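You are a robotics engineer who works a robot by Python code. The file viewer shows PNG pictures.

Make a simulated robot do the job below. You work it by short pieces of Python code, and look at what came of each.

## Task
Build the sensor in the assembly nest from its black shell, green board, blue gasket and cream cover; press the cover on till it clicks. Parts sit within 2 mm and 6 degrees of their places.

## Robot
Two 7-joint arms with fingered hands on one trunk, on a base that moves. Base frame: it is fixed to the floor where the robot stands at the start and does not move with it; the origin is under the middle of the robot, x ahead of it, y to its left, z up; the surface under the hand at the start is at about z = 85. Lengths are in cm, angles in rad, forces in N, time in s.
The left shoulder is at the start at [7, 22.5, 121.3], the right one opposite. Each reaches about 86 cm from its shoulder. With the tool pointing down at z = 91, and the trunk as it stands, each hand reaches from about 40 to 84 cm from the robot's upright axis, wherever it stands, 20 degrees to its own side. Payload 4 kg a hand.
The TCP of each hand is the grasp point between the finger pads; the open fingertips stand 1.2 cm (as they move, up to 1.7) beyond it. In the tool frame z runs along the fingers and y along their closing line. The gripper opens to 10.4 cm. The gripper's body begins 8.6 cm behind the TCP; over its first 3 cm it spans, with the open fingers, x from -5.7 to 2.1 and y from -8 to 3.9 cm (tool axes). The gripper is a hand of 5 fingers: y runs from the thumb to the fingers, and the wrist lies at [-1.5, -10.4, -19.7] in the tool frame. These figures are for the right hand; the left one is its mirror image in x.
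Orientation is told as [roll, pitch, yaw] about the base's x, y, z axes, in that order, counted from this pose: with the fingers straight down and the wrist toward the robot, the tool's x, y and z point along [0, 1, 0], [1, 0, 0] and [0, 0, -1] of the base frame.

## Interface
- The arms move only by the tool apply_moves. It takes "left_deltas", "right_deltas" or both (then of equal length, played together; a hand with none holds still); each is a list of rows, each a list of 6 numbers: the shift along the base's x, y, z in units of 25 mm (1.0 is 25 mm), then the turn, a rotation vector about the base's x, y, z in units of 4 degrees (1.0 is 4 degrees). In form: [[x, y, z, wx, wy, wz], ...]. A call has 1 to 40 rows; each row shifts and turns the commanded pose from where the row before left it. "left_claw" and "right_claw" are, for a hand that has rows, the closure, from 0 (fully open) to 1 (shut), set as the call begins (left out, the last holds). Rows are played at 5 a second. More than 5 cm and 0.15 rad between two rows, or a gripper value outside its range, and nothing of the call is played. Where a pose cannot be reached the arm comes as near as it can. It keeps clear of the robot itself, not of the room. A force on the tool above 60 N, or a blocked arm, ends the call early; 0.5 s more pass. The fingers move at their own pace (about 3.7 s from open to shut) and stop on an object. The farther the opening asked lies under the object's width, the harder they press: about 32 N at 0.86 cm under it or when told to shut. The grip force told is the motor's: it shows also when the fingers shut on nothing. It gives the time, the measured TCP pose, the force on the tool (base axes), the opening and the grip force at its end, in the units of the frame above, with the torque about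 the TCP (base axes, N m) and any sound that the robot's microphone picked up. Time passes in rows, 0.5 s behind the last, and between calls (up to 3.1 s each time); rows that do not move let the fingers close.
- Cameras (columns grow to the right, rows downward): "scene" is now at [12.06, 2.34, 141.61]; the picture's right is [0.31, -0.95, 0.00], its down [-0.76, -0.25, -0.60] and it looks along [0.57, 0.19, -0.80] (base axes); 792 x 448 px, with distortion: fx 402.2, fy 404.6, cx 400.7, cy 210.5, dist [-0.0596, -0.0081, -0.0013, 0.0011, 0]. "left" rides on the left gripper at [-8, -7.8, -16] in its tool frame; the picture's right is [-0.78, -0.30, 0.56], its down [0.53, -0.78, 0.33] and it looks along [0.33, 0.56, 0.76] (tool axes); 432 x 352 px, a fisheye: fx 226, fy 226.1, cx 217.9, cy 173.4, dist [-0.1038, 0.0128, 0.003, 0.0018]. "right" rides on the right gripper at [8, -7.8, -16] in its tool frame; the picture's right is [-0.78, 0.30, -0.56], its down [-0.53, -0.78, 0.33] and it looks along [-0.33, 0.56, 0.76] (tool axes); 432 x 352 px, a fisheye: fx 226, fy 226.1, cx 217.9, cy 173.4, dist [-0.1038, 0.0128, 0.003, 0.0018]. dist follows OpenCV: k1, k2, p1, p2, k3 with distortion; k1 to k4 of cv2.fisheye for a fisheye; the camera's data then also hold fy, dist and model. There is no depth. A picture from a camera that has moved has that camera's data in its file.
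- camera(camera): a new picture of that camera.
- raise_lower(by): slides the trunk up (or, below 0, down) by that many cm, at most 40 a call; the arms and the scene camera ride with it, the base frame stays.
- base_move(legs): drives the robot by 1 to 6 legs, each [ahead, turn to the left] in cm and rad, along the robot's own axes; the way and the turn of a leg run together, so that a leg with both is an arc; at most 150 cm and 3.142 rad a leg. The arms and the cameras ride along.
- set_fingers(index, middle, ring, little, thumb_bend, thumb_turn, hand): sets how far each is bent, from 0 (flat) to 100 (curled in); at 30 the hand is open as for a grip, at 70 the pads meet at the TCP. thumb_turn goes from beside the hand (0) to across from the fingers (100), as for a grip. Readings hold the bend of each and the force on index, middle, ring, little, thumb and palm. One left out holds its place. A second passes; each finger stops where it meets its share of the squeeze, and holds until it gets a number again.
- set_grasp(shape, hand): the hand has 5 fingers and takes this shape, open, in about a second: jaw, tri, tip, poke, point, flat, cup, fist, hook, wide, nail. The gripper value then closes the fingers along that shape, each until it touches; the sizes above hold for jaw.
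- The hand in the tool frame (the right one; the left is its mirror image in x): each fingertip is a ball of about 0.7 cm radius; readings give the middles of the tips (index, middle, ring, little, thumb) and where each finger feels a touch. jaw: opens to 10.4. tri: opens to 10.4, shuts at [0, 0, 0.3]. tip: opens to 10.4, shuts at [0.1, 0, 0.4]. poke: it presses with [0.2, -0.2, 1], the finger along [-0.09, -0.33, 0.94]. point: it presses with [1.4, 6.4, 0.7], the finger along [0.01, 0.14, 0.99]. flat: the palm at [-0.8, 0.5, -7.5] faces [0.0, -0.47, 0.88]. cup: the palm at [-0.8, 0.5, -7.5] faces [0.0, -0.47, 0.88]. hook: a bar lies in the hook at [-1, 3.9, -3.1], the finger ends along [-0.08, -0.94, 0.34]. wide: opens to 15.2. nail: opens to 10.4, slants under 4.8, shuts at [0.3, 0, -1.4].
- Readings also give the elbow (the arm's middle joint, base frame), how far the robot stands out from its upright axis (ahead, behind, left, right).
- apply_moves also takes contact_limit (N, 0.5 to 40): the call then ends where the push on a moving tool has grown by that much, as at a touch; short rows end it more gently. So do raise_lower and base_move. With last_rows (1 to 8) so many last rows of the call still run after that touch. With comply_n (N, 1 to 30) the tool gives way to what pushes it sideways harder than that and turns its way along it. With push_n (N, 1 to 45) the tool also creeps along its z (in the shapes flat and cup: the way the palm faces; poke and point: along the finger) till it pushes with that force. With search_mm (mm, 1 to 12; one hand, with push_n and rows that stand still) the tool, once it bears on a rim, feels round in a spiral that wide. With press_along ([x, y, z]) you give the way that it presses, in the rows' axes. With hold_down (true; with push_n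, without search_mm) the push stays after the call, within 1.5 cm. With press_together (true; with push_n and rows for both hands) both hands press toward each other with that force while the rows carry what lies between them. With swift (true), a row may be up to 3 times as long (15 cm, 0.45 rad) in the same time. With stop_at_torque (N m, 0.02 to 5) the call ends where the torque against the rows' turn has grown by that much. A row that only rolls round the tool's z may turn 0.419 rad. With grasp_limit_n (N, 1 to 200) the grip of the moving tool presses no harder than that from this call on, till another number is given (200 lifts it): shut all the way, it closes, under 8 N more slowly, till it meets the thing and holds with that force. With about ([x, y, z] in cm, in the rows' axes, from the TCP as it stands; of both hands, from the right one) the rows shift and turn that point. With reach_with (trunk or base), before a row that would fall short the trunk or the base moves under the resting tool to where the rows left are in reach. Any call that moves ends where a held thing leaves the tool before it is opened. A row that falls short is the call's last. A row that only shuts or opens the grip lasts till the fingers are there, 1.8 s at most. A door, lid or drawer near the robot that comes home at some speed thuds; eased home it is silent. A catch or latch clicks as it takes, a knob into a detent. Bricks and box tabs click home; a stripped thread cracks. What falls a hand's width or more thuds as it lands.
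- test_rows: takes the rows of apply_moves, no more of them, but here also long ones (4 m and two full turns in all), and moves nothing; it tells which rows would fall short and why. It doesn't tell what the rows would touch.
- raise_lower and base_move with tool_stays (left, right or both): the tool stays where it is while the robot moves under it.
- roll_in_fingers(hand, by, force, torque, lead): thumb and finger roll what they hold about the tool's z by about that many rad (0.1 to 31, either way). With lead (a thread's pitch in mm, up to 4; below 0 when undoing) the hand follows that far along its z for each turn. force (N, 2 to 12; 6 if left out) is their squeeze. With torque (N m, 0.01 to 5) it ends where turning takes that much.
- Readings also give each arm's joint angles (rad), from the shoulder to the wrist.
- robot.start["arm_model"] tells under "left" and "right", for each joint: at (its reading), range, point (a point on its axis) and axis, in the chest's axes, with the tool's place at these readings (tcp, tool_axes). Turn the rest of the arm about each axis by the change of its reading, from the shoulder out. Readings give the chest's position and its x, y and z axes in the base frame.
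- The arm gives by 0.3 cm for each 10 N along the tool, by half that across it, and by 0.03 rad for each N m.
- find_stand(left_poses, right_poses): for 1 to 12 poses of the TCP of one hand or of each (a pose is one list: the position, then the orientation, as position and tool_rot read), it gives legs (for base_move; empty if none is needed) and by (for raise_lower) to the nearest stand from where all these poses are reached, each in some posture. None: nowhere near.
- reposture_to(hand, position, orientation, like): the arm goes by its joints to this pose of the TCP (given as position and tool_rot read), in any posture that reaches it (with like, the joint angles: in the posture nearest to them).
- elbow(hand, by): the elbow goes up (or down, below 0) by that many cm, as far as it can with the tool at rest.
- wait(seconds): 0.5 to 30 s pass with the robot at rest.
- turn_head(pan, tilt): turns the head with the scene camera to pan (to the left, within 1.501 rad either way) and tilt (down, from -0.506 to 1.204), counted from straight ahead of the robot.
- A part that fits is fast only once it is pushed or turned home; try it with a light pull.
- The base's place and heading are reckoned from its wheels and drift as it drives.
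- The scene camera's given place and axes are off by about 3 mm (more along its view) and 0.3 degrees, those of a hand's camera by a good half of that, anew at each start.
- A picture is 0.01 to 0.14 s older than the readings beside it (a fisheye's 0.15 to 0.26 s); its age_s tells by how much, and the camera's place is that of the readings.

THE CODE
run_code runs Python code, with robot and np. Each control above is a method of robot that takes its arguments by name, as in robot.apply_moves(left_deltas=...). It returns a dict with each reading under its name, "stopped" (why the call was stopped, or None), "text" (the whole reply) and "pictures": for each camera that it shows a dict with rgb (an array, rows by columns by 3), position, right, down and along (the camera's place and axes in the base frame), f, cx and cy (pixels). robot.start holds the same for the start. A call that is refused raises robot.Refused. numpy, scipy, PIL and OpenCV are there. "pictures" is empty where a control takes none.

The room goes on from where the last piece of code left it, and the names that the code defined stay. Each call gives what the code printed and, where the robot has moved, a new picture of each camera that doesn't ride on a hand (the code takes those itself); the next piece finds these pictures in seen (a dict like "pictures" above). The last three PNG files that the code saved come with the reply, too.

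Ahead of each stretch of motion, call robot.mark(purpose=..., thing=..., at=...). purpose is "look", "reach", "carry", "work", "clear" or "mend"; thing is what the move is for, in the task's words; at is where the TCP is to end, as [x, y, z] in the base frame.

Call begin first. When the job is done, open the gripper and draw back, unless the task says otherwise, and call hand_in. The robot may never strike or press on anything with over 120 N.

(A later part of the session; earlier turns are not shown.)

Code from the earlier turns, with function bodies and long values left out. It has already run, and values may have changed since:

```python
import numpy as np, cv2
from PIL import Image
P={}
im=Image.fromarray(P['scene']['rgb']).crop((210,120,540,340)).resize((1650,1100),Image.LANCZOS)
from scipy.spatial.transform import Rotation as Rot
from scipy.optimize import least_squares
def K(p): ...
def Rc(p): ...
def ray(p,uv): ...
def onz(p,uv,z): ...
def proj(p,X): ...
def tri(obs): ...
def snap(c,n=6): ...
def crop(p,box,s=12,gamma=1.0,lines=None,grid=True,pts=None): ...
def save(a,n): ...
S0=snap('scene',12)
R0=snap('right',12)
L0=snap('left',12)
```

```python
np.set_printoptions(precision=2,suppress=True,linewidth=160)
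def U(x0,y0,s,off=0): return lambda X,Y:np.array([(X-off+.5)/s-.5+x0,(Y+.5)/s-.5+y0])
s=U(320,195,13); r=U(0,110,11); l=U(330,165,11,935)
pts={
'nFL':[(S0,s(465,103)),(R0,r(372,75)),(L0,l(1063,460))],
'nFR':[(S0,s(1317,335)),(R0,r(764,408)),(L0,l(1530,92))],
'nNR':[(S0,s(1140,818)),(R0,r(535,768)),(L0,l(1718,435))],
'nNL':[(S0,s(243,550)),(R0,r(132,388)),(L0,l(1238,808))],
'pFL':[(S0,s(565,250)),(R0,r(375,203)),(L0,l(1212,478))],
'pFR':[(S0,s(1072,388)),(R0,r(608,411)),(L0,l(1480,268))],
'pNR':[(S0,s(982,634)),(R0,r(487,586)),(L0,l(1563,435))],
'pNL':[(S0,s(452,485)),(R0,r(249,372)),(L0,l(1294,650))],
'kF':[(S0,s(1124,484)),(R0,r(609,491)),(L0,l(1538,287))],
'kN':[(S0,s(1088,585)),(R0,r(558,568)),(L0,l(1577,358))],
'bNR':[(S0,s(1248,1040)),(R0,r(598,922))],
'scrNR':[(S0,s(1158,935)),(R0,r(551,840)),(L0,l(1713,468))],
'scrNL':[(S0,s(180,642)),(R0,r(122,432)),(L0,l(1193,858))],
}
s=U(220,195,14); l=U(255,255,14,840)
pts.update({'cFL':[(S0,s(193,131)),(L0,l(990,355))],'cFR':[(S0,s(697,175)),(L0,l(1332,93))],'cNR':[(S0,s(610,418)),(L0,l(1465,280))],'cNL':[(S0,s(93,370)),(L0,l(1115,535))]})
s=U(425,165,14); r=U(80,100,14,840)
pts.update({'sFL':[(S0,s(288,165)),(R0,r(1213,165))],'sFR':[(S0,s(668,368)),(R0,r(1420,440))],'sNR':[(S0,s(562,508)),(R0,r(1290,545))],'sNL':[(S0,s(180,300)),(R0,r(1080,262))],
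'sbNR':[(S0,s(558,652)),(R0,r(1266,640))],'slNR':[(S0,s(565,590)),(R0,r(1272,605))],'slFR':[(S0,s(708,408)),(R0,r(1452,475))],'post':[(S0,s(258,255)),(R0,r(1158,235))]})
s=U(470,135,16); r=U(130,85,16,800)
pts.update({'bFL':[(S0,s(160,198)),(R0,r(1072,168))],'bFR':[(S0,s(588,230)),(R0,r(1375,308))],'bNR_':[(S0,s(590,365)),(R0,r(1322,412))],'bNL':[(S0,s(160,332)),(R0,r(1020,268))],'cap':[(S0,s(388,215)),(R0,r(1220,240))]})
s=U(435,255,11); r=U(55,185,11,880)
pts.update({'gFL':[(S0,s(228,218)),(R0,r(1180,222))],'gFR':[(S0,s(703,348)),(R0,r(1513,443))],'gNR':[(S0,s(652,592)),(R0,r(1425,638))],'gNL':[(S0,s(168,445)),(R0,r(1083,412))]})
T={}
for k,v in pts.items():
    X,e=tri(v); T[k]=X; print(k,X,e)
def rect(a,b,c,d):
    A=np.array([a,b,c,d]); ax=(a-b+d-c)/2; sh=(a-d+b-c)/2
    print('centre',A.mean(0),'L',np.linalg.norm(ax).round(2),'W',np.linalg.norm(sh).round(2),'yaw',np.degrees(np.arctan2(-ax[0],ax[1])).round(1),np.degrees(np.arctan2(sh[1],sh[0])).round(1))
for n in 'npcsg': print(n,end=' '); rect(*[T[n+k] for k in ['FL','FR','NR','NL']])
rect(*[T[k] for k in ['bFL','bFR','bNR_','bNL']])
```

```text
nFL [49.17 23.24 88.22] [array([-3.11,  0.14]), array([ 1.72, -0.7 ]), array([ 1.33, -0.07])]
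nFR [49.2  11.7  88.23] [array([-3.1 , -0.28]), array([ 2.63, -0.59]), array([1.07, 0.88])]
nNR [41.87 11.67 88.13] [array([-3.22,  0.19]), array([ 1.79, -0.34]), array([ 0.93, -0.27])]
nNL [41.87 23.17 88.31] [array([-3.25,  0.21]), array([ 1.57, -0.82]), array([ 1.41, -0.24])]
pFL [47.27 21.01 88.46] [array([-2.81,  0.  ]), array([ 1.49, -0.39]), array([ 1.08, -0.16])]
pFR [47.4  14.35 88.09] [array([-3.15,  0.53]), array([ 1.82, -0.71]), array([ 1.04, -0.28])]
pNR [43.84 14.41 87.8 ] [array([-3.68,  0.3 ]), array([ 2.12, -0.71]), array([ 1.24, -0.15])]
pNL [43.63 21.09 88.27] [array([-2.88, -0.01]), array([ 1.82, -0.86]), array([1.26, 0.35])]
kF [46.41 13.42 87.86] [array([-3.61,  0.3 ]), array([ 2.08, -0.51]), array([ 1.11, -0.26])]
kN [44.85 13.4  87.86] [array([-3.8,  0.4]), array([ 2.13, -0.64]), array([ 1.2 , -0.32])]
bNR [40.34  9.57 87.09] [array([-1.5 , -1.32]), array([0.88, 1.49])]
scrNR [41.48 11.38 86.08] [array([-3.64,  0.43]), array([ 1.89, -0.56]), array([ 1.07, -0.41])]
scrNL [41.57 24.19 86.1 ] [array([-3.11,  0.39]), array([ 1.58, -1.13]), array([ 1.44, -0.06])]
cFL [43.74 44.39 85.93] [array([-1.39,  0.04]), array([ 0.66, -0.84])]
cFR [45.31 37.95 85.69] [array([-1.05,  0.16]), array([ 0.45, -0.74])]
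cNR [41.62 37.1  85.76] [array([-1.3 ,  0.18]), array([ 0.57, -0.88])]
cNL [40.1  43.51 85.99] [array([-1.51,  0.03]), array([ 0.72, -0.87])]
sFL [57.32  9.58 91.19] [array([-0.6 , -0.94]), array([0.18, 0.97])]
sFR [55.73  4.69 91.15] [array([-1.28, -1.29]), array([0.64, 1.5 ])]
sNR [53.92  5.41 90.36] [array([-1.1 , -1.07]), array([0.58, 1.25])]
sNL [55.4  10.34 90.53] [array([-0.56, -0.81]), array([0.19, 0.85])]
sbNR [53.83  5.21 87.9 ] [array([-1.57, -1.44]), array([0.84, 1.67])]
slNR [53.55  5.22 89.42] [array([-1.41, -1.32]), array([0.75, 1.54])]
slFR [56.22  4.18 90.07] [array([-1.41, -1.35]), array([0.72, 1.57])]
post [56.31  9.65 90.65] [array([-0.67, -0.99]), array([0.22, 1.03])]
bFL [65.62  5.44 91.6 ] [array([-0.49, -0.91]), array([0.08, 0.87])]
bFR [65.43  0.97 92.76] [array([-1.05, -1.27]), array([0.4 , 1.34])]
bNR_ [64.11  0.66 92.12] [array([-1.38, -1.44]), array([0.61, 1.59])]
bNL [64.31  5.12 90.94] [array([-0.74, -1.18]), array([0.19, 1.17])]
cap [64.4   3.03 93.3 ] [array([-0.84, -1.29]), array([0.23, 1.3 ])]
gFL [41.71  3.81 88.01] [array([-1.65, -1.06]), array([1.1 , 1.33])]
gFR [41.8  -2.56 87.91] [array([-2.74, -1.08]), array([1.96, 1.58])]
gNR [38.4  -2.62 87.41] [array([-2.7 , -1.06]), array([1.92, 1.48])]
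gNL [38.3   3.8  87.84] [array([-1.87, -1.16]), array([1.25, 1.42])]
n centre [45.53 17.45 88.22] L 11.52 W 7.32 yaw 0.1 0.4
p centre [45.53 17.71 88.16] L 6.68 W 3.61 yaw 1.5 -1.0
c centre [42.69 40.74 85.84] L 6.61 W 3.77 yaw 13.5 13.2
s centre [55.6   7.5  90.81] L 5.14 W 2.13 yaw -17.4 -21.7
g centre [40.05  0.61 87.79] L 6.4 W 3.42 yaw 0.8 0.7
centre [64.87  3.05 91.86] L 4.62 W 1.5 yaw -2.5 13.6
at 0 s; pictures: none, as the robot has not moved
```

```python
def adj(p,c):
    q=dict(p); R=Rc(p); R2=R@Rot.from_rotvec(c[3:6]).as_matrix()
    q['position']=np.array(p['position'])+R@c[:3]; q['right'],q['down'],q['along']=R2.T; return q
S0['cam']='scene';R0['cam']='right';L0['cam']='left'
keys=list(pts); cams=['scene','right','left']
sig={'scene':np.r_[.3,.3,.5,[np.radians(.3)]*3],'right':np.r_[.17,.17,.28,[np.radians(.18)]*3],'left':np.r_[.17,.17,.28,[np.radians(.18)]*3]}
groups=[['nFL','nFR','nNR','nNL','pFL','pFR','pNR','pNL','kF','kN'],['cFL','cFR','cNR','cNL'],['sFL','sFR','sNR','sNL'],['gFL','gFR','gNR','gNL'],['slNR','slFR'],['scrNR','scrNL']]
def res(v):
    C={c:v[6*i:6*i+6] for i,c in enumerate(cams)}; zt=v[18]; X=dict(zip(keys,v[19:].reshape(-1,3)))
    A={id(p):adj(p,C[p['cam']]) for p in (S0,R0,L0)}
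    o=[C[c]/sig[c] for c in cams]+[[(zt-85)/.5]]
    for k in keys:
        for p,uv in pts[k]: o.append((proj(A[id(p)],X[k])[0]-uv)/.4)
    for g in groups:
        z=np.array([X[k][2] for k in g]); o.append((z-z.mean())/.02)
    o.append([(X[k][2]-zt-h)/.05 for k,h in [('bNR',0),('sbNR',0),('bFL',.15),('bFR',.15),('bNR_',0),('bNL',0)]])
    return np.concatenate(o)
sol=least_squares(res,np.r_[np.zeros(18),85,np.concatenate([T[k] for k in keys])])
v=sol.x; print(sol.cost,v[18]); CAL={c:v[6*i:6*i+6] for i,c in enumerate(cams)}
for c in cams: print(c,CAL[c][:3],np.degrees(CAL[c][3:]))
T1=dict(zip(keys,v[19:].reshape(-1,3)))
for k in keys: print(k,T1[k])
for n in 'npcsg': print(n,end=' '); rect(*[T1[n+k] for k in ['FL','FR','NR','NL']])
rect(*[T1[k] for k in ['bFL','bFR','bNR_','bNL']])
Sa=adj(S0,CAL['scene']); Ra=adj(R0,CAL['right'])
print('table',onz(Sa,[[142,263],[301,66],[594,415]],v[18]),onz(Ra,[[238,117],[162,322]],v[18]))
print('wall foot',onz(Sa,[[605,330],[738,362],[750,440]],0))
print('base',onz(Ra,[[20,270],[35,260],[112,303],[117,330]],25))
print('leg feet',onz(Sa,[[290,385]],0))
save(crop(S0,(0,0,792,448),2,.8,grid=False),'a.png')
```

```text
27.44689445640554 84.95728300610327
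scene [-0.36  0.15  0.34] [ 0.02 -0.27 -0.15]
right [ 0.12 -0.07  0.19] [-0.08  0.13  0.11]
left [ 0.02  0.04 -0.2 ] [-0.11  0.04 -0.03]
nFL [49.16 23.4  87.98]
nFR [49.21 11.83 87.98]
nNR [41.84 11.8  87.98]
nNL [41.87 23.34 87.98]
pFL [47.35 21.23 87.98]
pFR [47.36 14.48 87.98]
pNR [43.69 14.46 87.97]
pNL [43.62 21.24 87.98]
kF [46.29 13.5  87.97]
kN [44.73 13.47 87.97]
bNR [41.01 10.17 84.96]
scrNR [41.45 11.48 85.97]
scrNL [41.5  24.32 85.97]
cFL [43.38 44.55 85.99]
cFR [44.87 38.04 85.99]
cNR [41.24 37.21 85.99]
cNL [39.77 43.69 85.99]
sFL [60.33 10.67 87.16]
sFR [58.56  5.32 87.16]
sNR [56.    6.02 87.16]
sNL [57.72 11.35 87.16]
sbNR [55.63  5.74 84.95]
slNR [55.57  5.8  86.18]
slFR [58.95  4.74 86.18]
post [58.97 10.68 86.91]
bFL [71.89  6.46 85.11]
bFR [73.03  1.3  85.11]
bNR_ [70.87  0.92 84.96]
bNL [69.8   6.01 84.96]
cap [71.25  3.72 86.29]
gFL [42.31  4.17 86.26]
gFR [42.39 -2.44 86.26]
gNR [38.72 -2.47 86.26]
gNL [38.73  4.13 86.26]
n centre [45.52 17.59 87.98] L 11.56 W 7.33 yaw 0.1 0.3
p centre [45.51 17.85 87.98] L 6.77 W 3.7 yaw 0.4 0.0
c centre [42.32 40.87 85.99] L 6.66 W 3.72 yaw 12.9 13.1
s centre [58.15  8.34 87.16] L 5.62 W 2.68 yaw -18.1 -14.9
g centre [40.54  0.85 86.26] L 6.6 W 3.62 yaw 0.3 0.5
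centre [71.4   3.67 85.03] L 5.24 W 2.17 yaw 12.2 11.0
table [[ 28.4   53.26  84.96]
 [ 85.88  53.33  84.96]
 [ 28.73 -17.99  84.96]] [[ 85.88 -17.67  84.96]
 [ 28.99 -18.12  84.96]]
wall foot [[  84.74  -51.25    0.  ]
 [  86.63  -99.77    0.  ]
 [  59.93 -101.53    0.  ]]
base [[  6.65  26.48  25.  ]
 [ 16.4   20.96  25.  ]
 [ 18.62 -19.07  25.  ]
 [  5.62 -25.39  25.  ]]
leg feet [[31.49 48.96  0.  ]]
at 0 s; pictures: a.png
```

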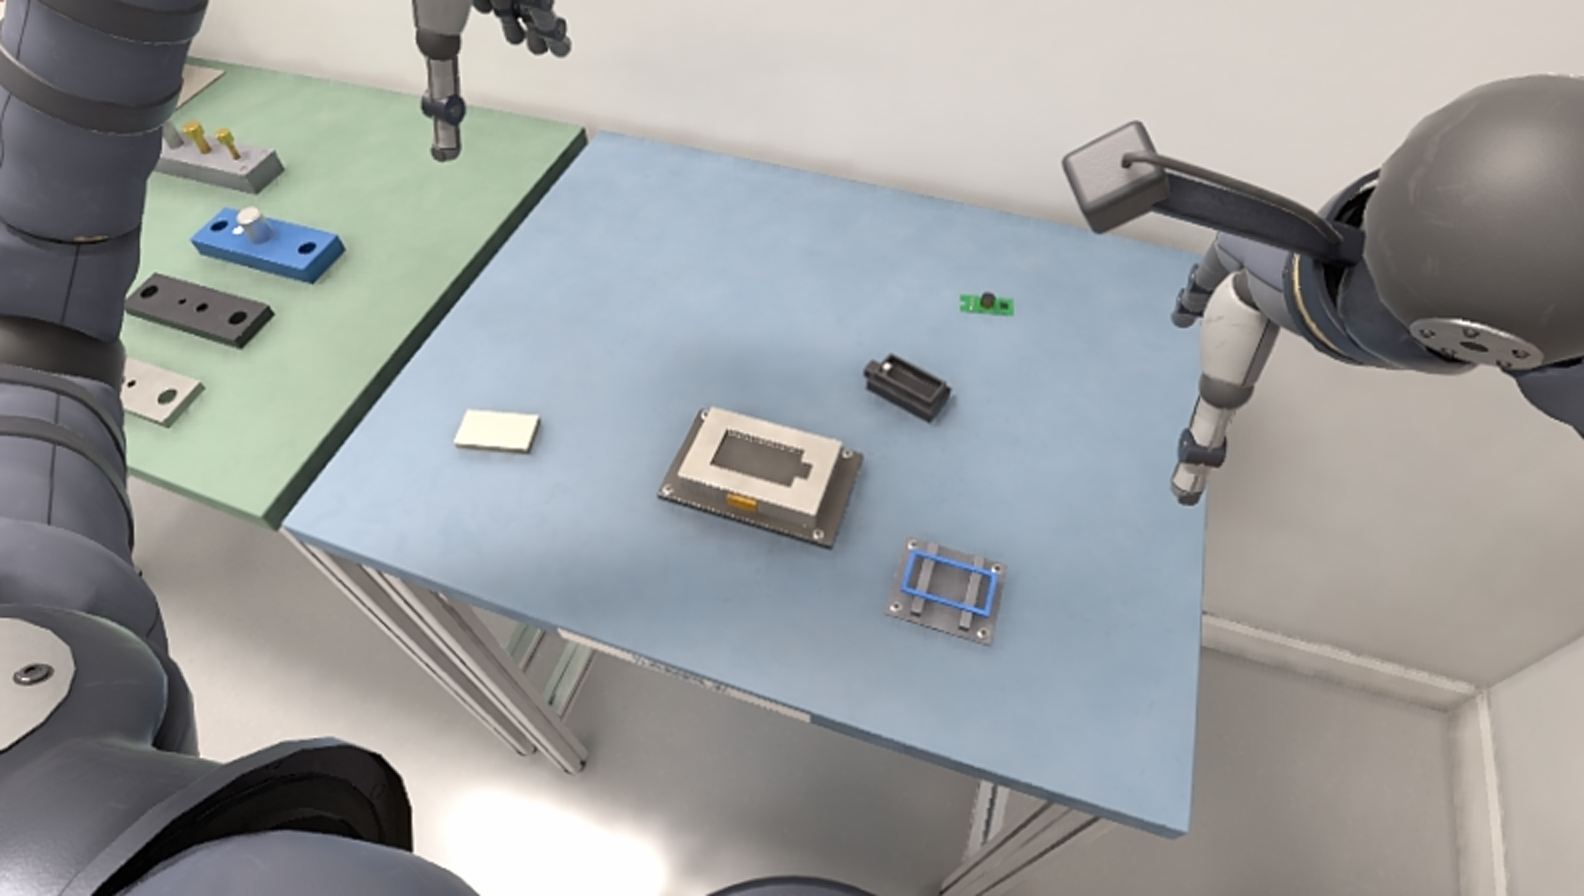

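```python
AM=robot.start['arm_model']
R00=np.array([[0,1,0],[1,0,0],[0,0,-1.]]).T
def Rt(rpy): return Rot.from_euler('xyz',rpy).as_matrix()@R00
def rod(a,t):
    Kx=np.array([[0,-a[2],a[1]],[a[2],0,-a[0]],[-a[1],a[0],0]]); return np.eye(3)+np.sin(t)*Kx+(1-np.cos(t))*Kx@Kx
MD={h:(np.array(AM[h]['at']),np.array(AM[h]['point']),np.array([np.array(a)/np.linalg.norm(a) for a in AM[h]['axis']]),np.array(AM[h]['tcp']),np.array(AM[h]['tool_axes']).T,np.array(AM[h]['range'])) for h in AM}
def fk(h,q):
    at,pt,ax,tcp,ta,_=MD[h]; R=np.eye(3); t=np.zeros(3); J=[]; A=[]
    for i in range(7):
        J.append(R@pt[i]+t); A.append(R@ax[i]); Ri=rod(ax[i],q[i]-at[i]); t=t+R@(pt[i]-Ri@pt[i]); R=R@Ri
    return R@tcp+t,R@ta,np.array(J),np.array(A)
def ik(h,pos,R,q0,chest=np.array([0,0.1,121.3]),it=60):
    rg=MD[h][5]; q=np.array(q0,float); pos=np.array(pos)-chest
    for i in range(it):
        p,Rr,J,A=fk(h,q); e=np.r_[(pos-p)/30,Rot.from_matrix(R@Rr.T).as_rotvec()]
        if np.linalg.norm(e)<1e-3: break
        Jm=np.r_[np.cross(A,p-J).T/30,A.T]
        for k in range(2):
            dq=Jm.T@np.linalg.solve(Jm@Jm.T+.003*np.eye(6),e)
            bad=((q<=rg[:,0]+.021)&(dq<0))|((q>=rg[:,1]-.021)&(dq>0))
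            if not bad.any(): break
            Jm[:,bad]=0
        dq*=min(1,.4/max(1e-9,np.abs(dq).max())); q=np.clip(q+dq,rg[:,0]+.02,rg[:,1]-.02)
    return q,np.linalg.norm(e)
rng=np.random.default_rng(0)
def reach(h,pos,yaw,dz=0,dx=0,n=6):
    rg=MD[h][5]; R=Rt([0,0,np.radians(yaw)]); ch=np.array([dx,.1,121.3+dz])
    w=np.array(pos)+R@np.array([-1.5 if h=='right' else 1.5,-10.4,-19.7])-ch-MD[h][1][1]
    if np.linalg.norm(w)>66: return False
    for i in range(n):
        q,e=ik(h,pos,R,MD[h][0] if i==0 else rng.uniform(rg[:,0],rg[:,1]),ch,40)
        if e<2e-3: return True
    return False
for h in MD: print(h,np.linalg.norm(MD[h][1][3]-MD[h][1][1]),np.linalg.norm(MD[h][1][5]-MD[h][1][3]))
yaws=list(range(-180,180,15))
print(' '*22,''.join(f'{y:5d}' for y in yaws))
for h in ['right','left']:
  for nm,pos in [('shell',[58,8.3,87]),('board',[71.4,3.7,86.3]),('nest',[45.5,17.85,89.5])]:
    for dz in (-12,0,12):
        print(f'{h:6s}{nm:8s}{dz:6d}  ',''.join('    X' if reach(h,pos,y,dz) else '    .' for y in yaws))
```

```text
left 33.05543374393989 31.059835801240162
right 33.061944891370196 31.063000498985932
                        -180 -165 -150 -135 -120 -105  -90  -75  -60  -45  -30  -15    0   15   30   45   60   75   90  105  120  135  150  165
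right shell      -12       .    .    .    .    .    .    .    .    X    X    X    X    X    X    X    X    X    X    X    X    X    .    .    .
right shell        0       .    .    .    .    .    .    .    .    X    X    X    X    X    X    X    X    X    X    X    X    X    .    .    .
right shell       12       .    .    .    .    .    .    .    .    .    X    X    X    X    X    X    X    X    X    X    .    .    .    .    .
right board      -12       .    .    .    .    .    .    .    .    .    .    X    X    X    X    X    X    X    .    .    .    .    .    .    .
right board        0       .    .    .    .    .    .    .    .    .    .    .    X    X    X    X    X    .    .    .    .    .    .    .    .
right board       12       .    .    .    .    .    .    .    .    .    .    .    .    .    .    .    .    .    .    .    .    .    .    .    .
right nest       -12       .    .    .    .    .    .    .    .    .    .    X    X    X    X    X    X    X    X    X    X    X    X    X    .
right nest         0       .    .    .    .    .    .    .    .    .    .    X    X    X    X    X    X    X    X    X    X    X    X    X    .
right nest        12       .    .    .    .    .    .    .    .    .    .    X    X    X    X    X    X    X    X    X    X    X    X    .    .
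left  shell      -12       X    X    X    X    X    X    X    X    X    X    X    X    X    X    X    X    X    X    X    X    X    X    .    .
left  shell        0       .    .    X    X    X    X    X    X    X    X    X    X    X    X    X    X    X    X    X    X    X    X    .    .
left  shell       12       .    .    .    .    X    X    X    X    X    X    X    X    X    X    X    X    X    X    X    X    .    .    .    .
left  board      -12       .    .    .    .    .    .    .    X    X    X    X    X    X    X    X    X    X    .    .    .    .    .    .    .
left  board        0       .    .    .    .    .    .    .    .    X    X    X    X    X    X    X    X    .    .    .    .    .    .    .    .
left  board       12       .    .    .    .    .    .    .    .    .    .    X    X    X    X    .    .    .    .    .    .    .    .    .    .
left  nest       -12       X    X    X    X    X    X    X    X    X    X    X    X    X    X    X    X    X    X    X    X    X    X    X    X
left  nest         0       .    X    X    X    X    X    X    X    X    X    X    X    X    X    X    X    X    X    X    .    X    X    X    X
left  nest        12       .    X    X    X    X    X    X    X    X    X    X    X    X    X    X    X    X    X    X    X    X    X    X    X
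at 0 s; pictures: none, as the robot has not moved
```

```python
def longrows(p0,y0,wps):
    rows=[]; p=np.array(p0,float); y=y0
    for q,yy,n in wps:
        for i in range(n): rows.append(list((np.array(q)-p)/n/2.5)+[0,0,(yy-y)/n/4])
        p=np.array(q,float); y=yy
    return rows
p0=robot.start['left_position']
A=[([58,8.3,93],73,4),([58,8.3,87.3],73,1),([58,8.3,94],73,1),([45.5,17.85,94],-90,8),([45.5,17.85,89.5],-90,1),([45.5,17.85,94],-90,1),([71.4,3.7,91],-78,4),([71.4,3.7,86.3],-78,1),([71.4,3.7,92],-78,1),([45.5,17.85,94],90,10),([45.5,17.85,89.5],90,1)]
print(robot.test_rows(left_deltas=longrows(p0,0,A))['text'])
print(robot.test_rows(left_deltas=longrows(p0,0,A[:8]))['text'])
B=[([58,8.3,93],-17,4),([58,8.3,87.3],-17,1),([58,8.3,94],-17,1),([45.5,17.85,94],-180,8),([45.5,17.85,89.5],-180,1)]
print(robot.test_rows(left_deltas=longrows(p0,0,B))['text'])
rad=np.radians
print(robot.find_stand(left_poses=[[58,8.3,87.3,0,0,rad(73)],[45.5,17.85,89.5,0,0,rad(-90)],[71.4,3.7,86.3,0,0,rad(-78)],[45.5,17.85,89.5,0,0,rad(90)]],right_poses=[[40.5,.85,86.3,0,0,0],[45.5,17.85,89,0,0,0]]))
```

```text
left hand would fall short: row 20, 21, 22 (row 20: the arm is stretched; short by 1.3 cm and 0.0 rad; another posture of the arm reaches the last pose; with reach_with the robot looks for a place from which the rows are in reach)
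left fingertips at the last pose, as now bent (base frame): [[46.2, 23.6, 89.2], [44.5, 23.7, 89.1], [42.8, 23.8, 89.5], [41.3, 23.5, 91.4], [45.6, 11.9, 89.3]]
left hand would fall short: row 20, 21 (row 20: the arm is stretched; short by 1.3 cm and 0.0 rad; no clear posture reaches the last pose from here; it does with the base 10.0 cm ahead and 0.0 to the left; it does with the tool turned by [0.105, -0.506, 0.0] rad about the base axes; with reach_with the robot looks for a place from which the rows are in reach)
left fingertips at the last pose, as now bent (base frame): [[72.1, -2.2, 86.0], [73.8, -1.9, 85.9], [75.5, -1.6, 86.3], [76.9, -1.0, 88.2], [70.3, 9.4, 86.1]]
every row is in reach
left fingertips at the last pose, as now bent (base frame): [[39.8, 18.4, 89.2], [39.7, 16.7, 89.1], [39.6, 15.0, 89.5], [39.9, 13.5, 91.4], [51.5, 17.8, 89.3]]
{'stopped': None, 'text': 'legs: [[0.0, 0.785], [10.61, 0.0], [0.0, -1.047]]\nby: -10.0', 'legs': [[0.0, 0.785], [10.61, 0.0], [0.0, -1.047]], 'by': -10.0, 'pictures': {}}
at 0 s; pictures: scene
```

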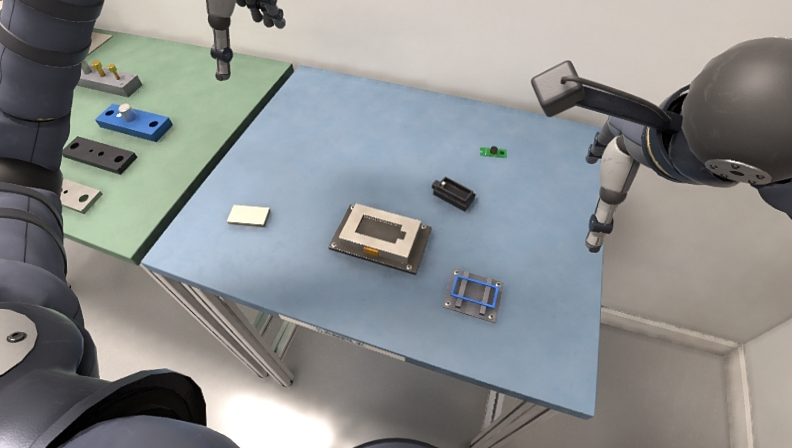

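```python
ST={'r':robot.start}
def show(r,h='left'):
    ST['r']=r
    print('t',r['time'],'stop:',r['stopped'])
    for k in ['position','tool_rot','ft_force','torque','gripper_width','gripper_force','finger forces','fingertips','joint angles']: print('  ',k,r.get(h+'_'+k))
    base=set(robot.start.keys())
    for k in r:
        if k not in base: print('  +',k,r[k])
    print('   chest',r['chest position'])
def pose(h):
    r=ST['r']; return np.array(r[h+'_position']),Rt(r[h+'_tool_rot'])
def snap(c,n=6):
    ps=[robot.camera(camera=c)['pictures'][c] for i in range(n)]
    p=dict(ps[-1]); p['rgb']=np.mean([q['rgb'].astype(float) for q in ps[1:]],0); p['cam']=c
    p['st']={k:v for k,v in ST['r'].items() if k not in('pictures','text')}; return p
def rows_from(Ps,Rs):
    return [list((Ps[i+1]-Ps[i])/2.5)+list(np.degrees(Rot.from_matrix(Rs[i+1]@Rs[i].T).as_rotvec())/4) for i in range(len(Ps)-1)]
def ease(t): return t*t*(3-2*t)
def line(h,p1,R1,n,smooth=True,start=None):
    p0,R0_=start or pose(h); w=Rot.from_matrix(R1@R0_.T).as_rotvec()
    ts=np.linspace(0,1,n+1); ts=ease(ts) if smooth else ts
    return rows_from([p0+(np.array(p1)-p0)*t for t in ts],[Rot.from_rotvec(w*t).as_matrix()@R0_ for t in ts])
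def Y(d): return Rt([0,0,rad(d)])
robot.mark(purpose='reach',thing='black shell',at=[58.1,8.2,87.2])
r=robot.raise_lower(by=-10); show(r)
S1=snap('scene');R1=snap('right');L1=snap('left')
B=[([58,8.3,93],-17,4),([58,8.3,87.3],-17,1),([58,8.3,94],-17,1),([45.5,17.85,94],-180,8),([45.5,17.85,89.5],-180,1),([45.5,17.85,94],-180,1),([71.4,3.7,91],-72,5),([71.4,3.7,86.3],-72,1),([71.4,3.7,92],-72,1),([45.5,17.85,94],96,10),([45.5,17.85,89.5],96,1)]
print(robot.test_rows(left_deltas=longrows(pose('left')[0],0,B))['text'])
```

```text
t 1.8 stop: None
   position [48.29, 33.99, 105.5]
   tool_rot [0.0, 0.001, -0.001]
   ft_force [-0.4, 1.6, -0.1]
   torque [-0.03, -0.01, 0.01]
   gripper_width 10.35
   gripper_force 0.1
   finger forces [0.0, 0.0, 0.0, 0.0, 0.1, 0.1]
   fingertips [[-0.56, 5.74, 0.34], [1.08, 5.88, 0.46], [2.78, 6.0, -0.05], [4.36, 5.7, -1.92], [-0.01, -5.98, 0.23]]
   joint angles [0.937, 0.981, -0.222, 2.066, 1.108, -1.923, 0.565]
   chest [-0.14, 0.13, 111.31]
every row is in reach
left fingertips at the last pose, as now bent (base frame): [[45.6, 23.6, 89.1], [43.9, 23.6, 89.0], [42.2, 23.5, 89.4], [40.7, 23.0, 91.3], [46.2, 11.9, 89.2]]
at 2 s; pictures: scene
```

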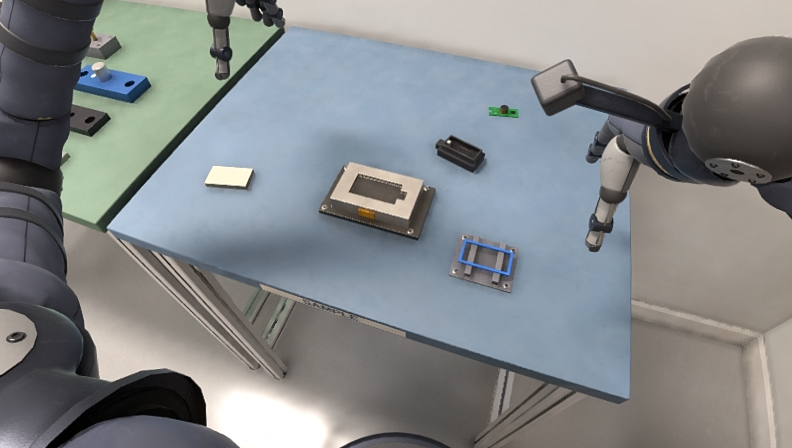

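```python
def around(p,X,w,h=None):
    u=proj(adj(p,CAL[p['cam']]),X)[0]; h=h or w; H,W=p['rgb'].shape[:2]
    x0=int(np.clip(u[0]-w/2,0,W-w)); y0=int(np.clip(u[1]-h/2,0,H-h)); return (x0,y0,x0+w,y0+h)
save(np.hstack([crop(p,around(p,[58,8.5,86],64),14,.5) for p in (S1,R1)]),'a.png')
save(np.hstack([crop(p,around(p,[71.4,3.7,85.3],44,34),20,.7) for p in (S1,R1)]),'b.png')
save(np.hstack([crop(p,(0,0,432,352),2,.9,grid=False) for p in (L1,R1)]),'c.png')
import os,shutil; print(os.cpu_count(),shutil.which('gcc'))
try:
    import numba; print('numba')
except Exception as e: print(e)
```

```text
2 None
No module named 'numba'
at 2 s; pictures: a.png, b.png, c.png
```

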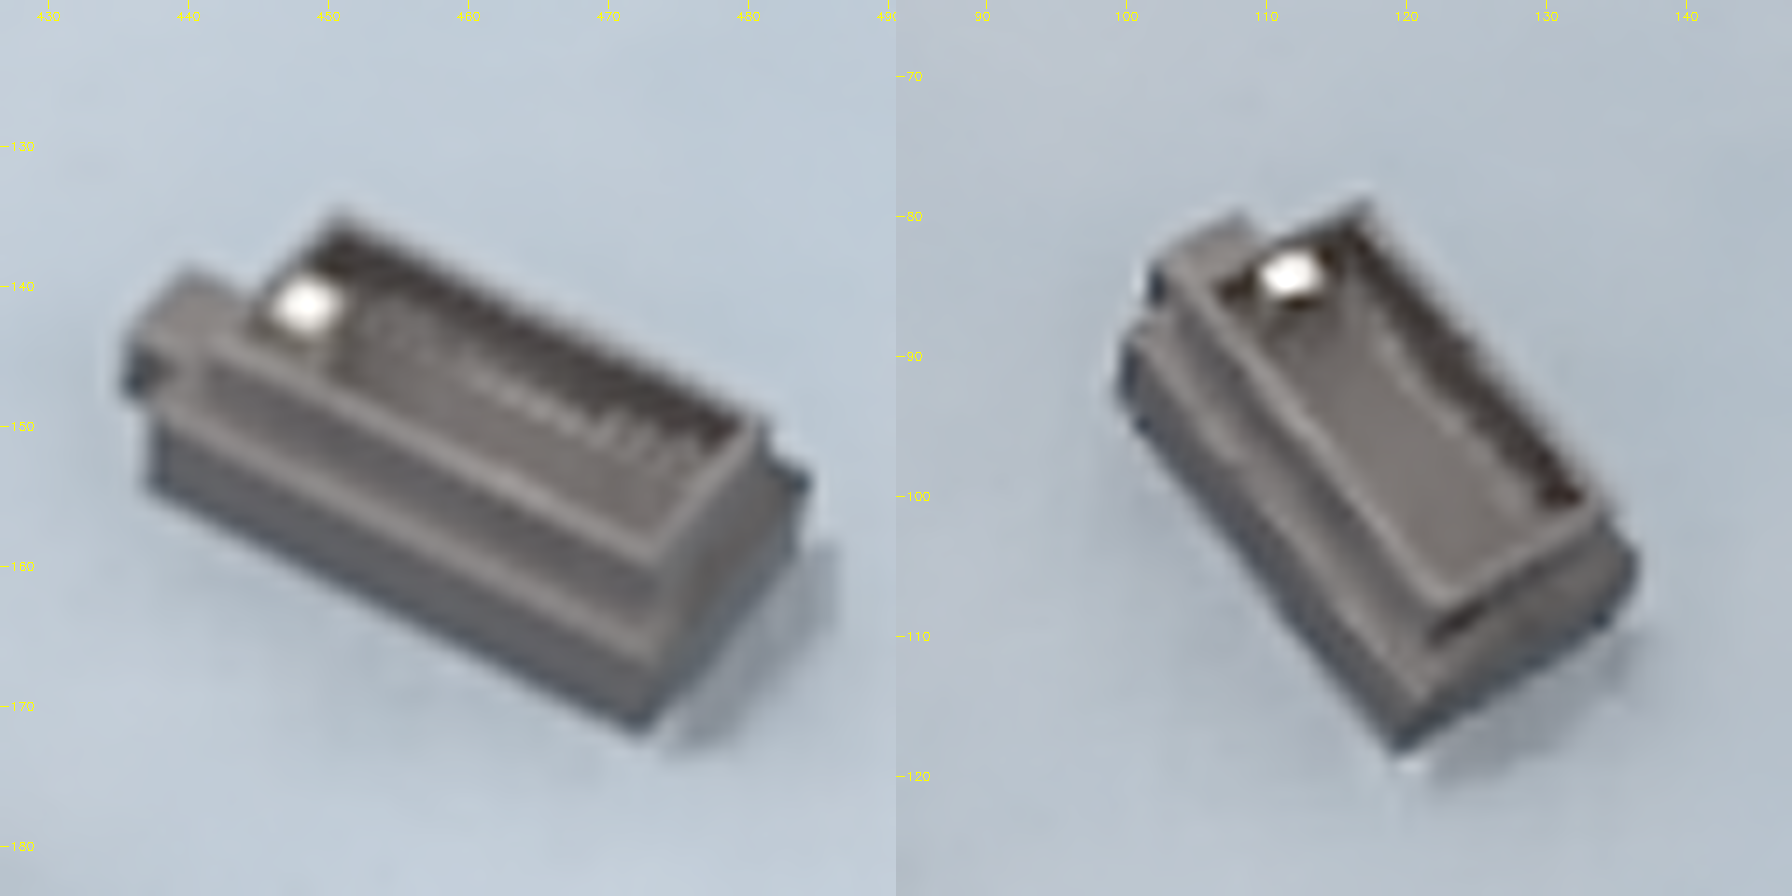

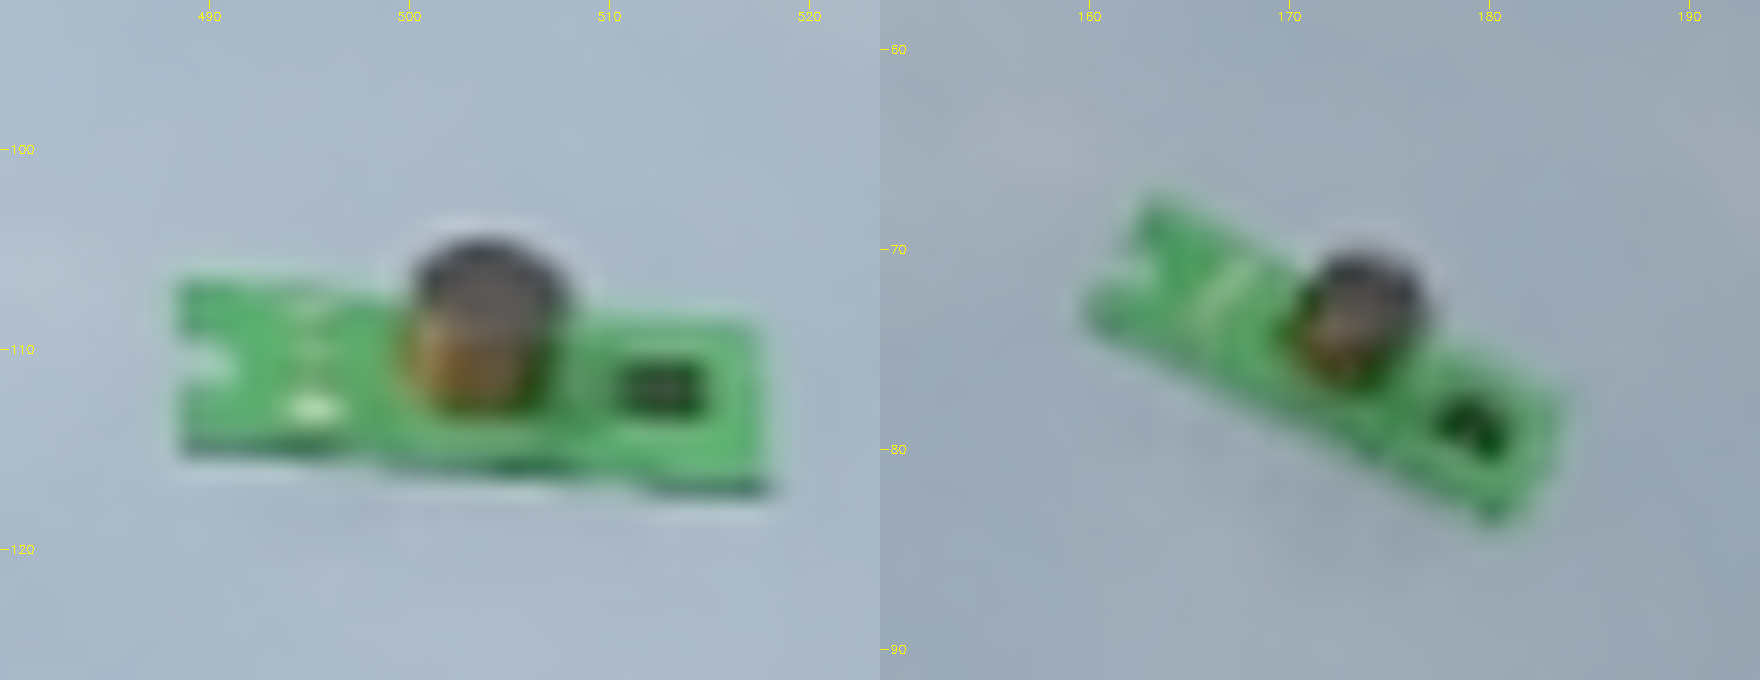

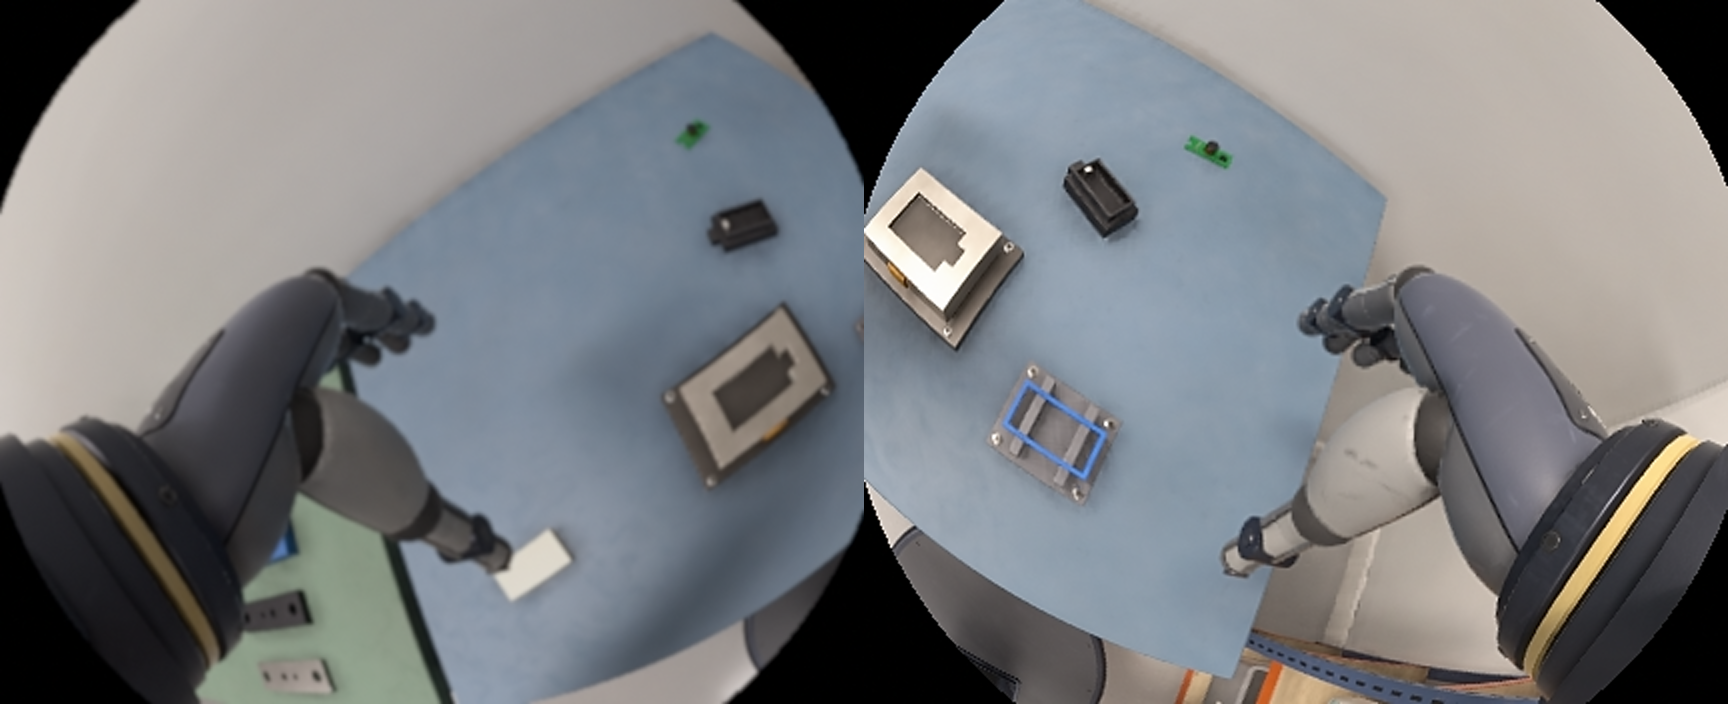

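```python
r=robot.set_grasp(shape='tri',hand='left'); show(r)
r=robot.apply_moves(left_deltas=line('left',[58.1,8.1,91.0],Y(-17),14),left_claw=0.54); show(r)
print(r['text'])
S2=snap('scene');R2=snap('right');L2=snap('left')
save(np.hstack([crop(p,(0,0,432,352),2,.7,grid=False) for p in (L2,R2)]),'a.png')
save(crop(L2,around(L2,[58,8.5,87.5],150,130),9,.5),'b.png')
```

```text
t 2.7 stop: None
   position [48.31, 33.97, 105.41]
   tool_rot [0.0, 0.001, -0.001]
   ft_force [0.5, 0.1, 0.2]
   torque [0.01, -0.02, 0.0]
   gripper_width 10.21
   gripper_force 0.0
   finger forces [0.0, 0.0, 0.0, 0.0, 0.0, 0.0]
   fingertips [[-0.91, 5.87, 0.26], [0.86, 5.85, 0.37], [2.55, -0.76, -5.0], [3.65, -0.84, -5.65], [-0.01, -5.98, 0.23]]
   joint angles [0.932, 0.983, -0.22, 2.068, 1.108, -1.922, 0.565]
   chest [-0.11, 0.13, 111.31]
t 5.9 stop: None
   position [58.09, 8.23, 91.07]
   tool_rot [-0.002, 0.005, -0.29]
   ft_force [0.3, 0.5, 0.0]
   torque [0.01, -0.01, -0.01]
   gripper_width 4.76
   gripper_force 0.2
   finger forces [0.2, 0.1, 0.1, 0.0, 0.1, 0.0]
   fingertips [[-0.89, 3.08, 0.44], [0.91, 3.11, 0.36], [2.54, -0.67, -5.53], [3.63, -0.86, -6.23], [-0.03, -3.21, 0.33]]
   joint angles [1.03, 0.463, -0.876, 1.808, 0.717, -1.571, 0.667]
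  + left joints allow a turn about the tool's z of [2.618, -2.618]
   chest [-0.1, 0.12, 111.35]
time: 5.9
left_position: [58.09, 8.23, 91.07]
left_tool_rot: [-0.002, 0.005, -0.29]
left_ft_force: [0.3, 0.5, 0.0]
left_torque: [0.01, -0.01, -0.01]
left_gripper_width: 4.76
left_gripper_force: 0.2
left_shape: tri
left_bend: [52.0, 52.0, 95.0, 96.0, 52.0, 100.0]
left_finger forces: [0.2, 0.1, 0.1, 0.0, 0.1, 0.0]
left_fingertips: [[-0.89, 3.08, 0.44], [0.91, 3.11, 0.36], [2.54, -0.67, -5.53], [3.63, -0.86, -6.23], [-0.03, -3.21, 0.33]]
left_joint angles: [1.03, 0.463, -0.876, 1.808, 0.717, -1.571, 0.667]
left_elbow: [33.69, 35.73, 97.15]
right_position: [43.36, -8.17, 99.07]
right_tool_rot: [0.001, -0.002, 0.0]
right_ft_force: [-0.1, -0.4, 0.4]
right_torque: [-0.01, -0.05, -0.02]
right_gripper_width: 10.37
right_gripper_force: 0.1
right_shape: jaw
right_bend: [30.0, 30.0, 30.0, 30.0, 30.0, 97.0]
right_finger forces: [0.1, 0.0, 0.0, 0.0, 0.1, 0.0]
right_fingertips: [[0.58, 5.75, 0.31], [-1.1, 5.9, 0.34], [-2.78, 5.88, -0.02], [-4.26, 5.62, -1.9], [-0.04, -5.88, 0.22]]
right_joint angles: [1.34, 0.536, -1.051, 2.306, 0.979, -2.011, 1.431]
right_elbow: [35.72, -37.77, 105.62]
left joints allow a turn about the tool's z of: [2.618, -2.618]
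trunk travel left (down, up): [-60.8, 33.2]
robot x, y, heading: [0.05, 0.06, -0.001]
stands out: [64.9, 27.0, 43.5, 45.3]
chest position: [-0.1, 0.12, 111.35]
chest axes: [[1.0, 0.0, -0.0002], [0.0, 1.0, 0.0], [0.0002, 0.0, 1.0]]
head pan, tilt: [0.319, 0.925]
at 6 s; pictures: scene, a.png, b.png
```

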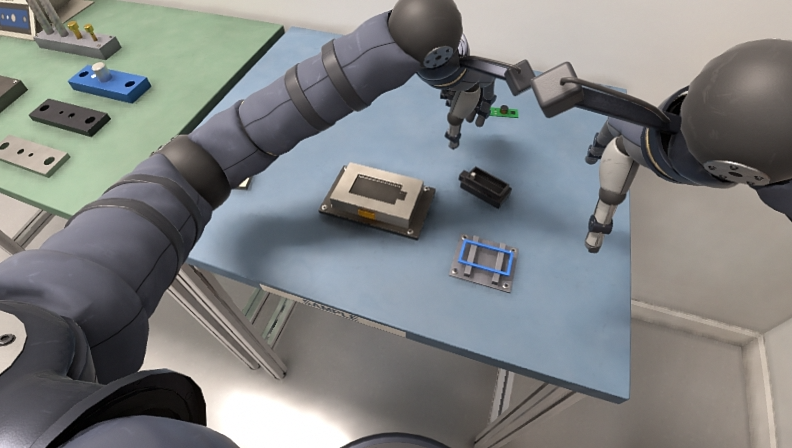

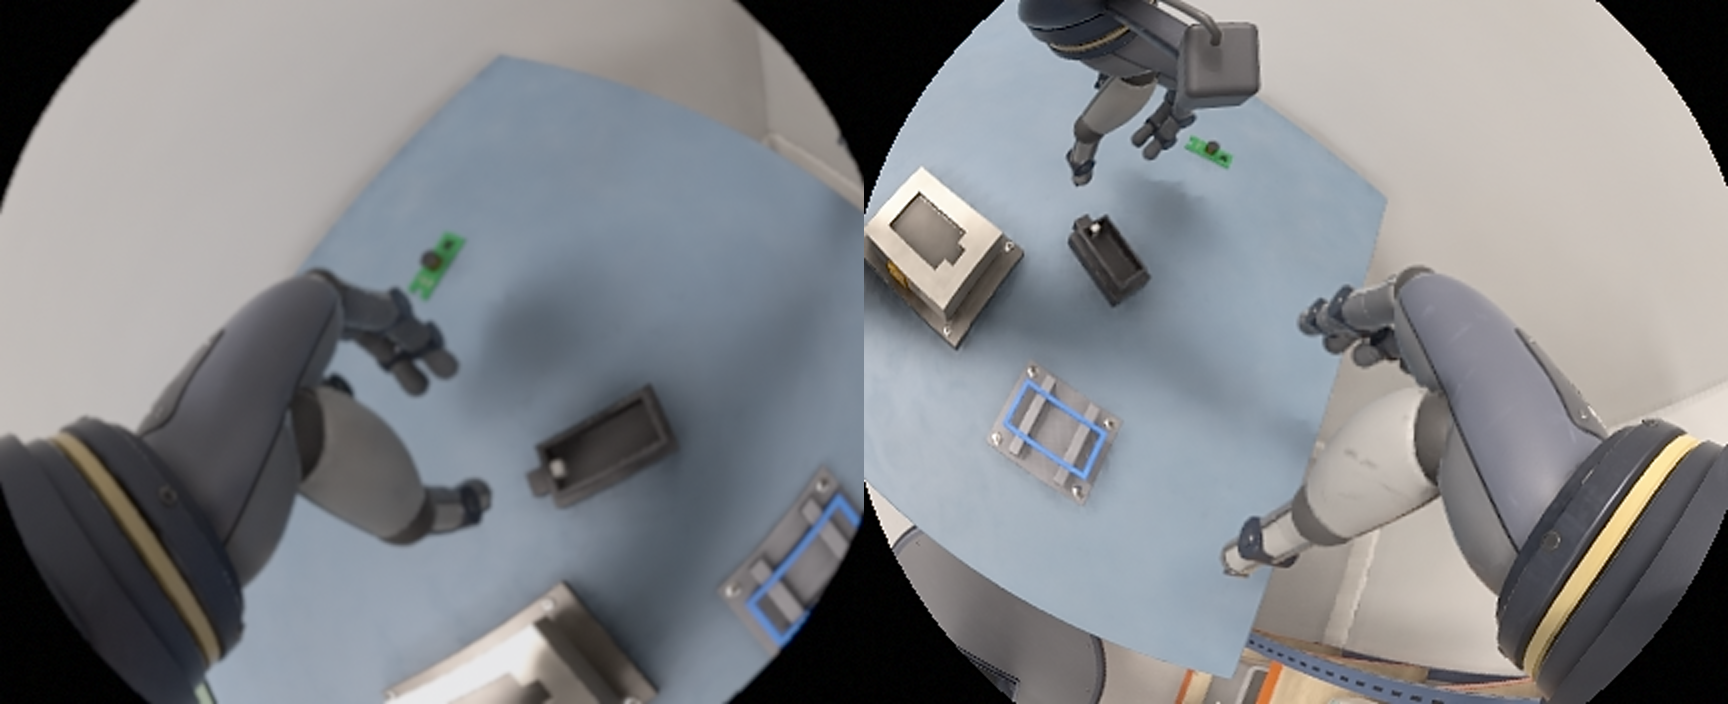

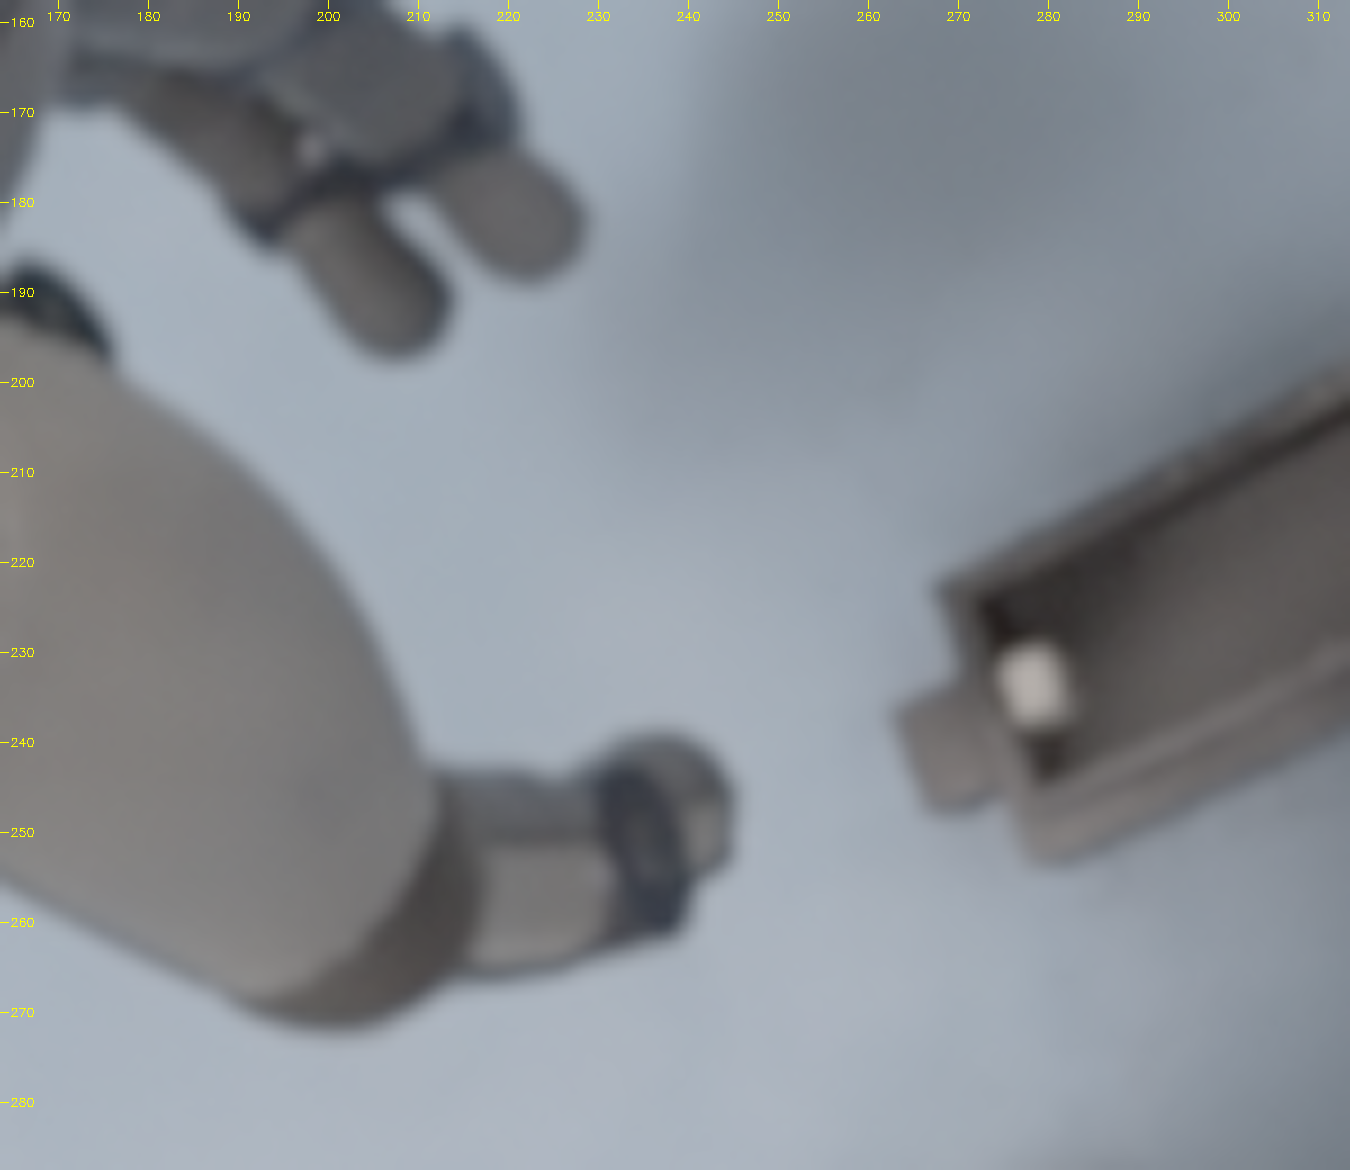

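```python
import time
Sa=adj(S2,CAL['scene']); c=onz(Sa,[[486,183]],87.16)[0]; print(c)
S2b=snap('scene'); print('change since',np.abs(S2b['rgb']-S2['rgb']).max())
save(np.hstack([crop(p,around(p,c-[0,0,1],70),13,.5) for p in (S2,R2)]),'a.png')
save(crop(L2,around(L2,c-[0,0,1],100,84),14,.5),'b.png')
print([around(p,c-[0,0,1],70) for p in (S2,R2)],around(L2,c-[0,0,1],100,84))
def tips(p,h):
    s=p['st']; return np.array(s[h+'_position'])+np.array(s[h+'_fingertips'])@Rt(s[h+'_tool_rot']).T
tp=tips(L2,'left')[[0,1,4]]
save(np.hstack([crop(adj(p,CAL[p['cam']]),around(p,tp.mean(0),w),s_,.6,pts=tp) for p,w,s_ in ((S2,60,10),(R2,60,10),(L2,120,5))]),'c.png')
```

```text
[52.14  3.23 87.16]
change since 2.4000000000000057
[(449, 152, 519, 222), (86, 102, 156, 172)] (268, 185, 368, 269)
at 6 s; pictures: a.png, b.png, c.png
```

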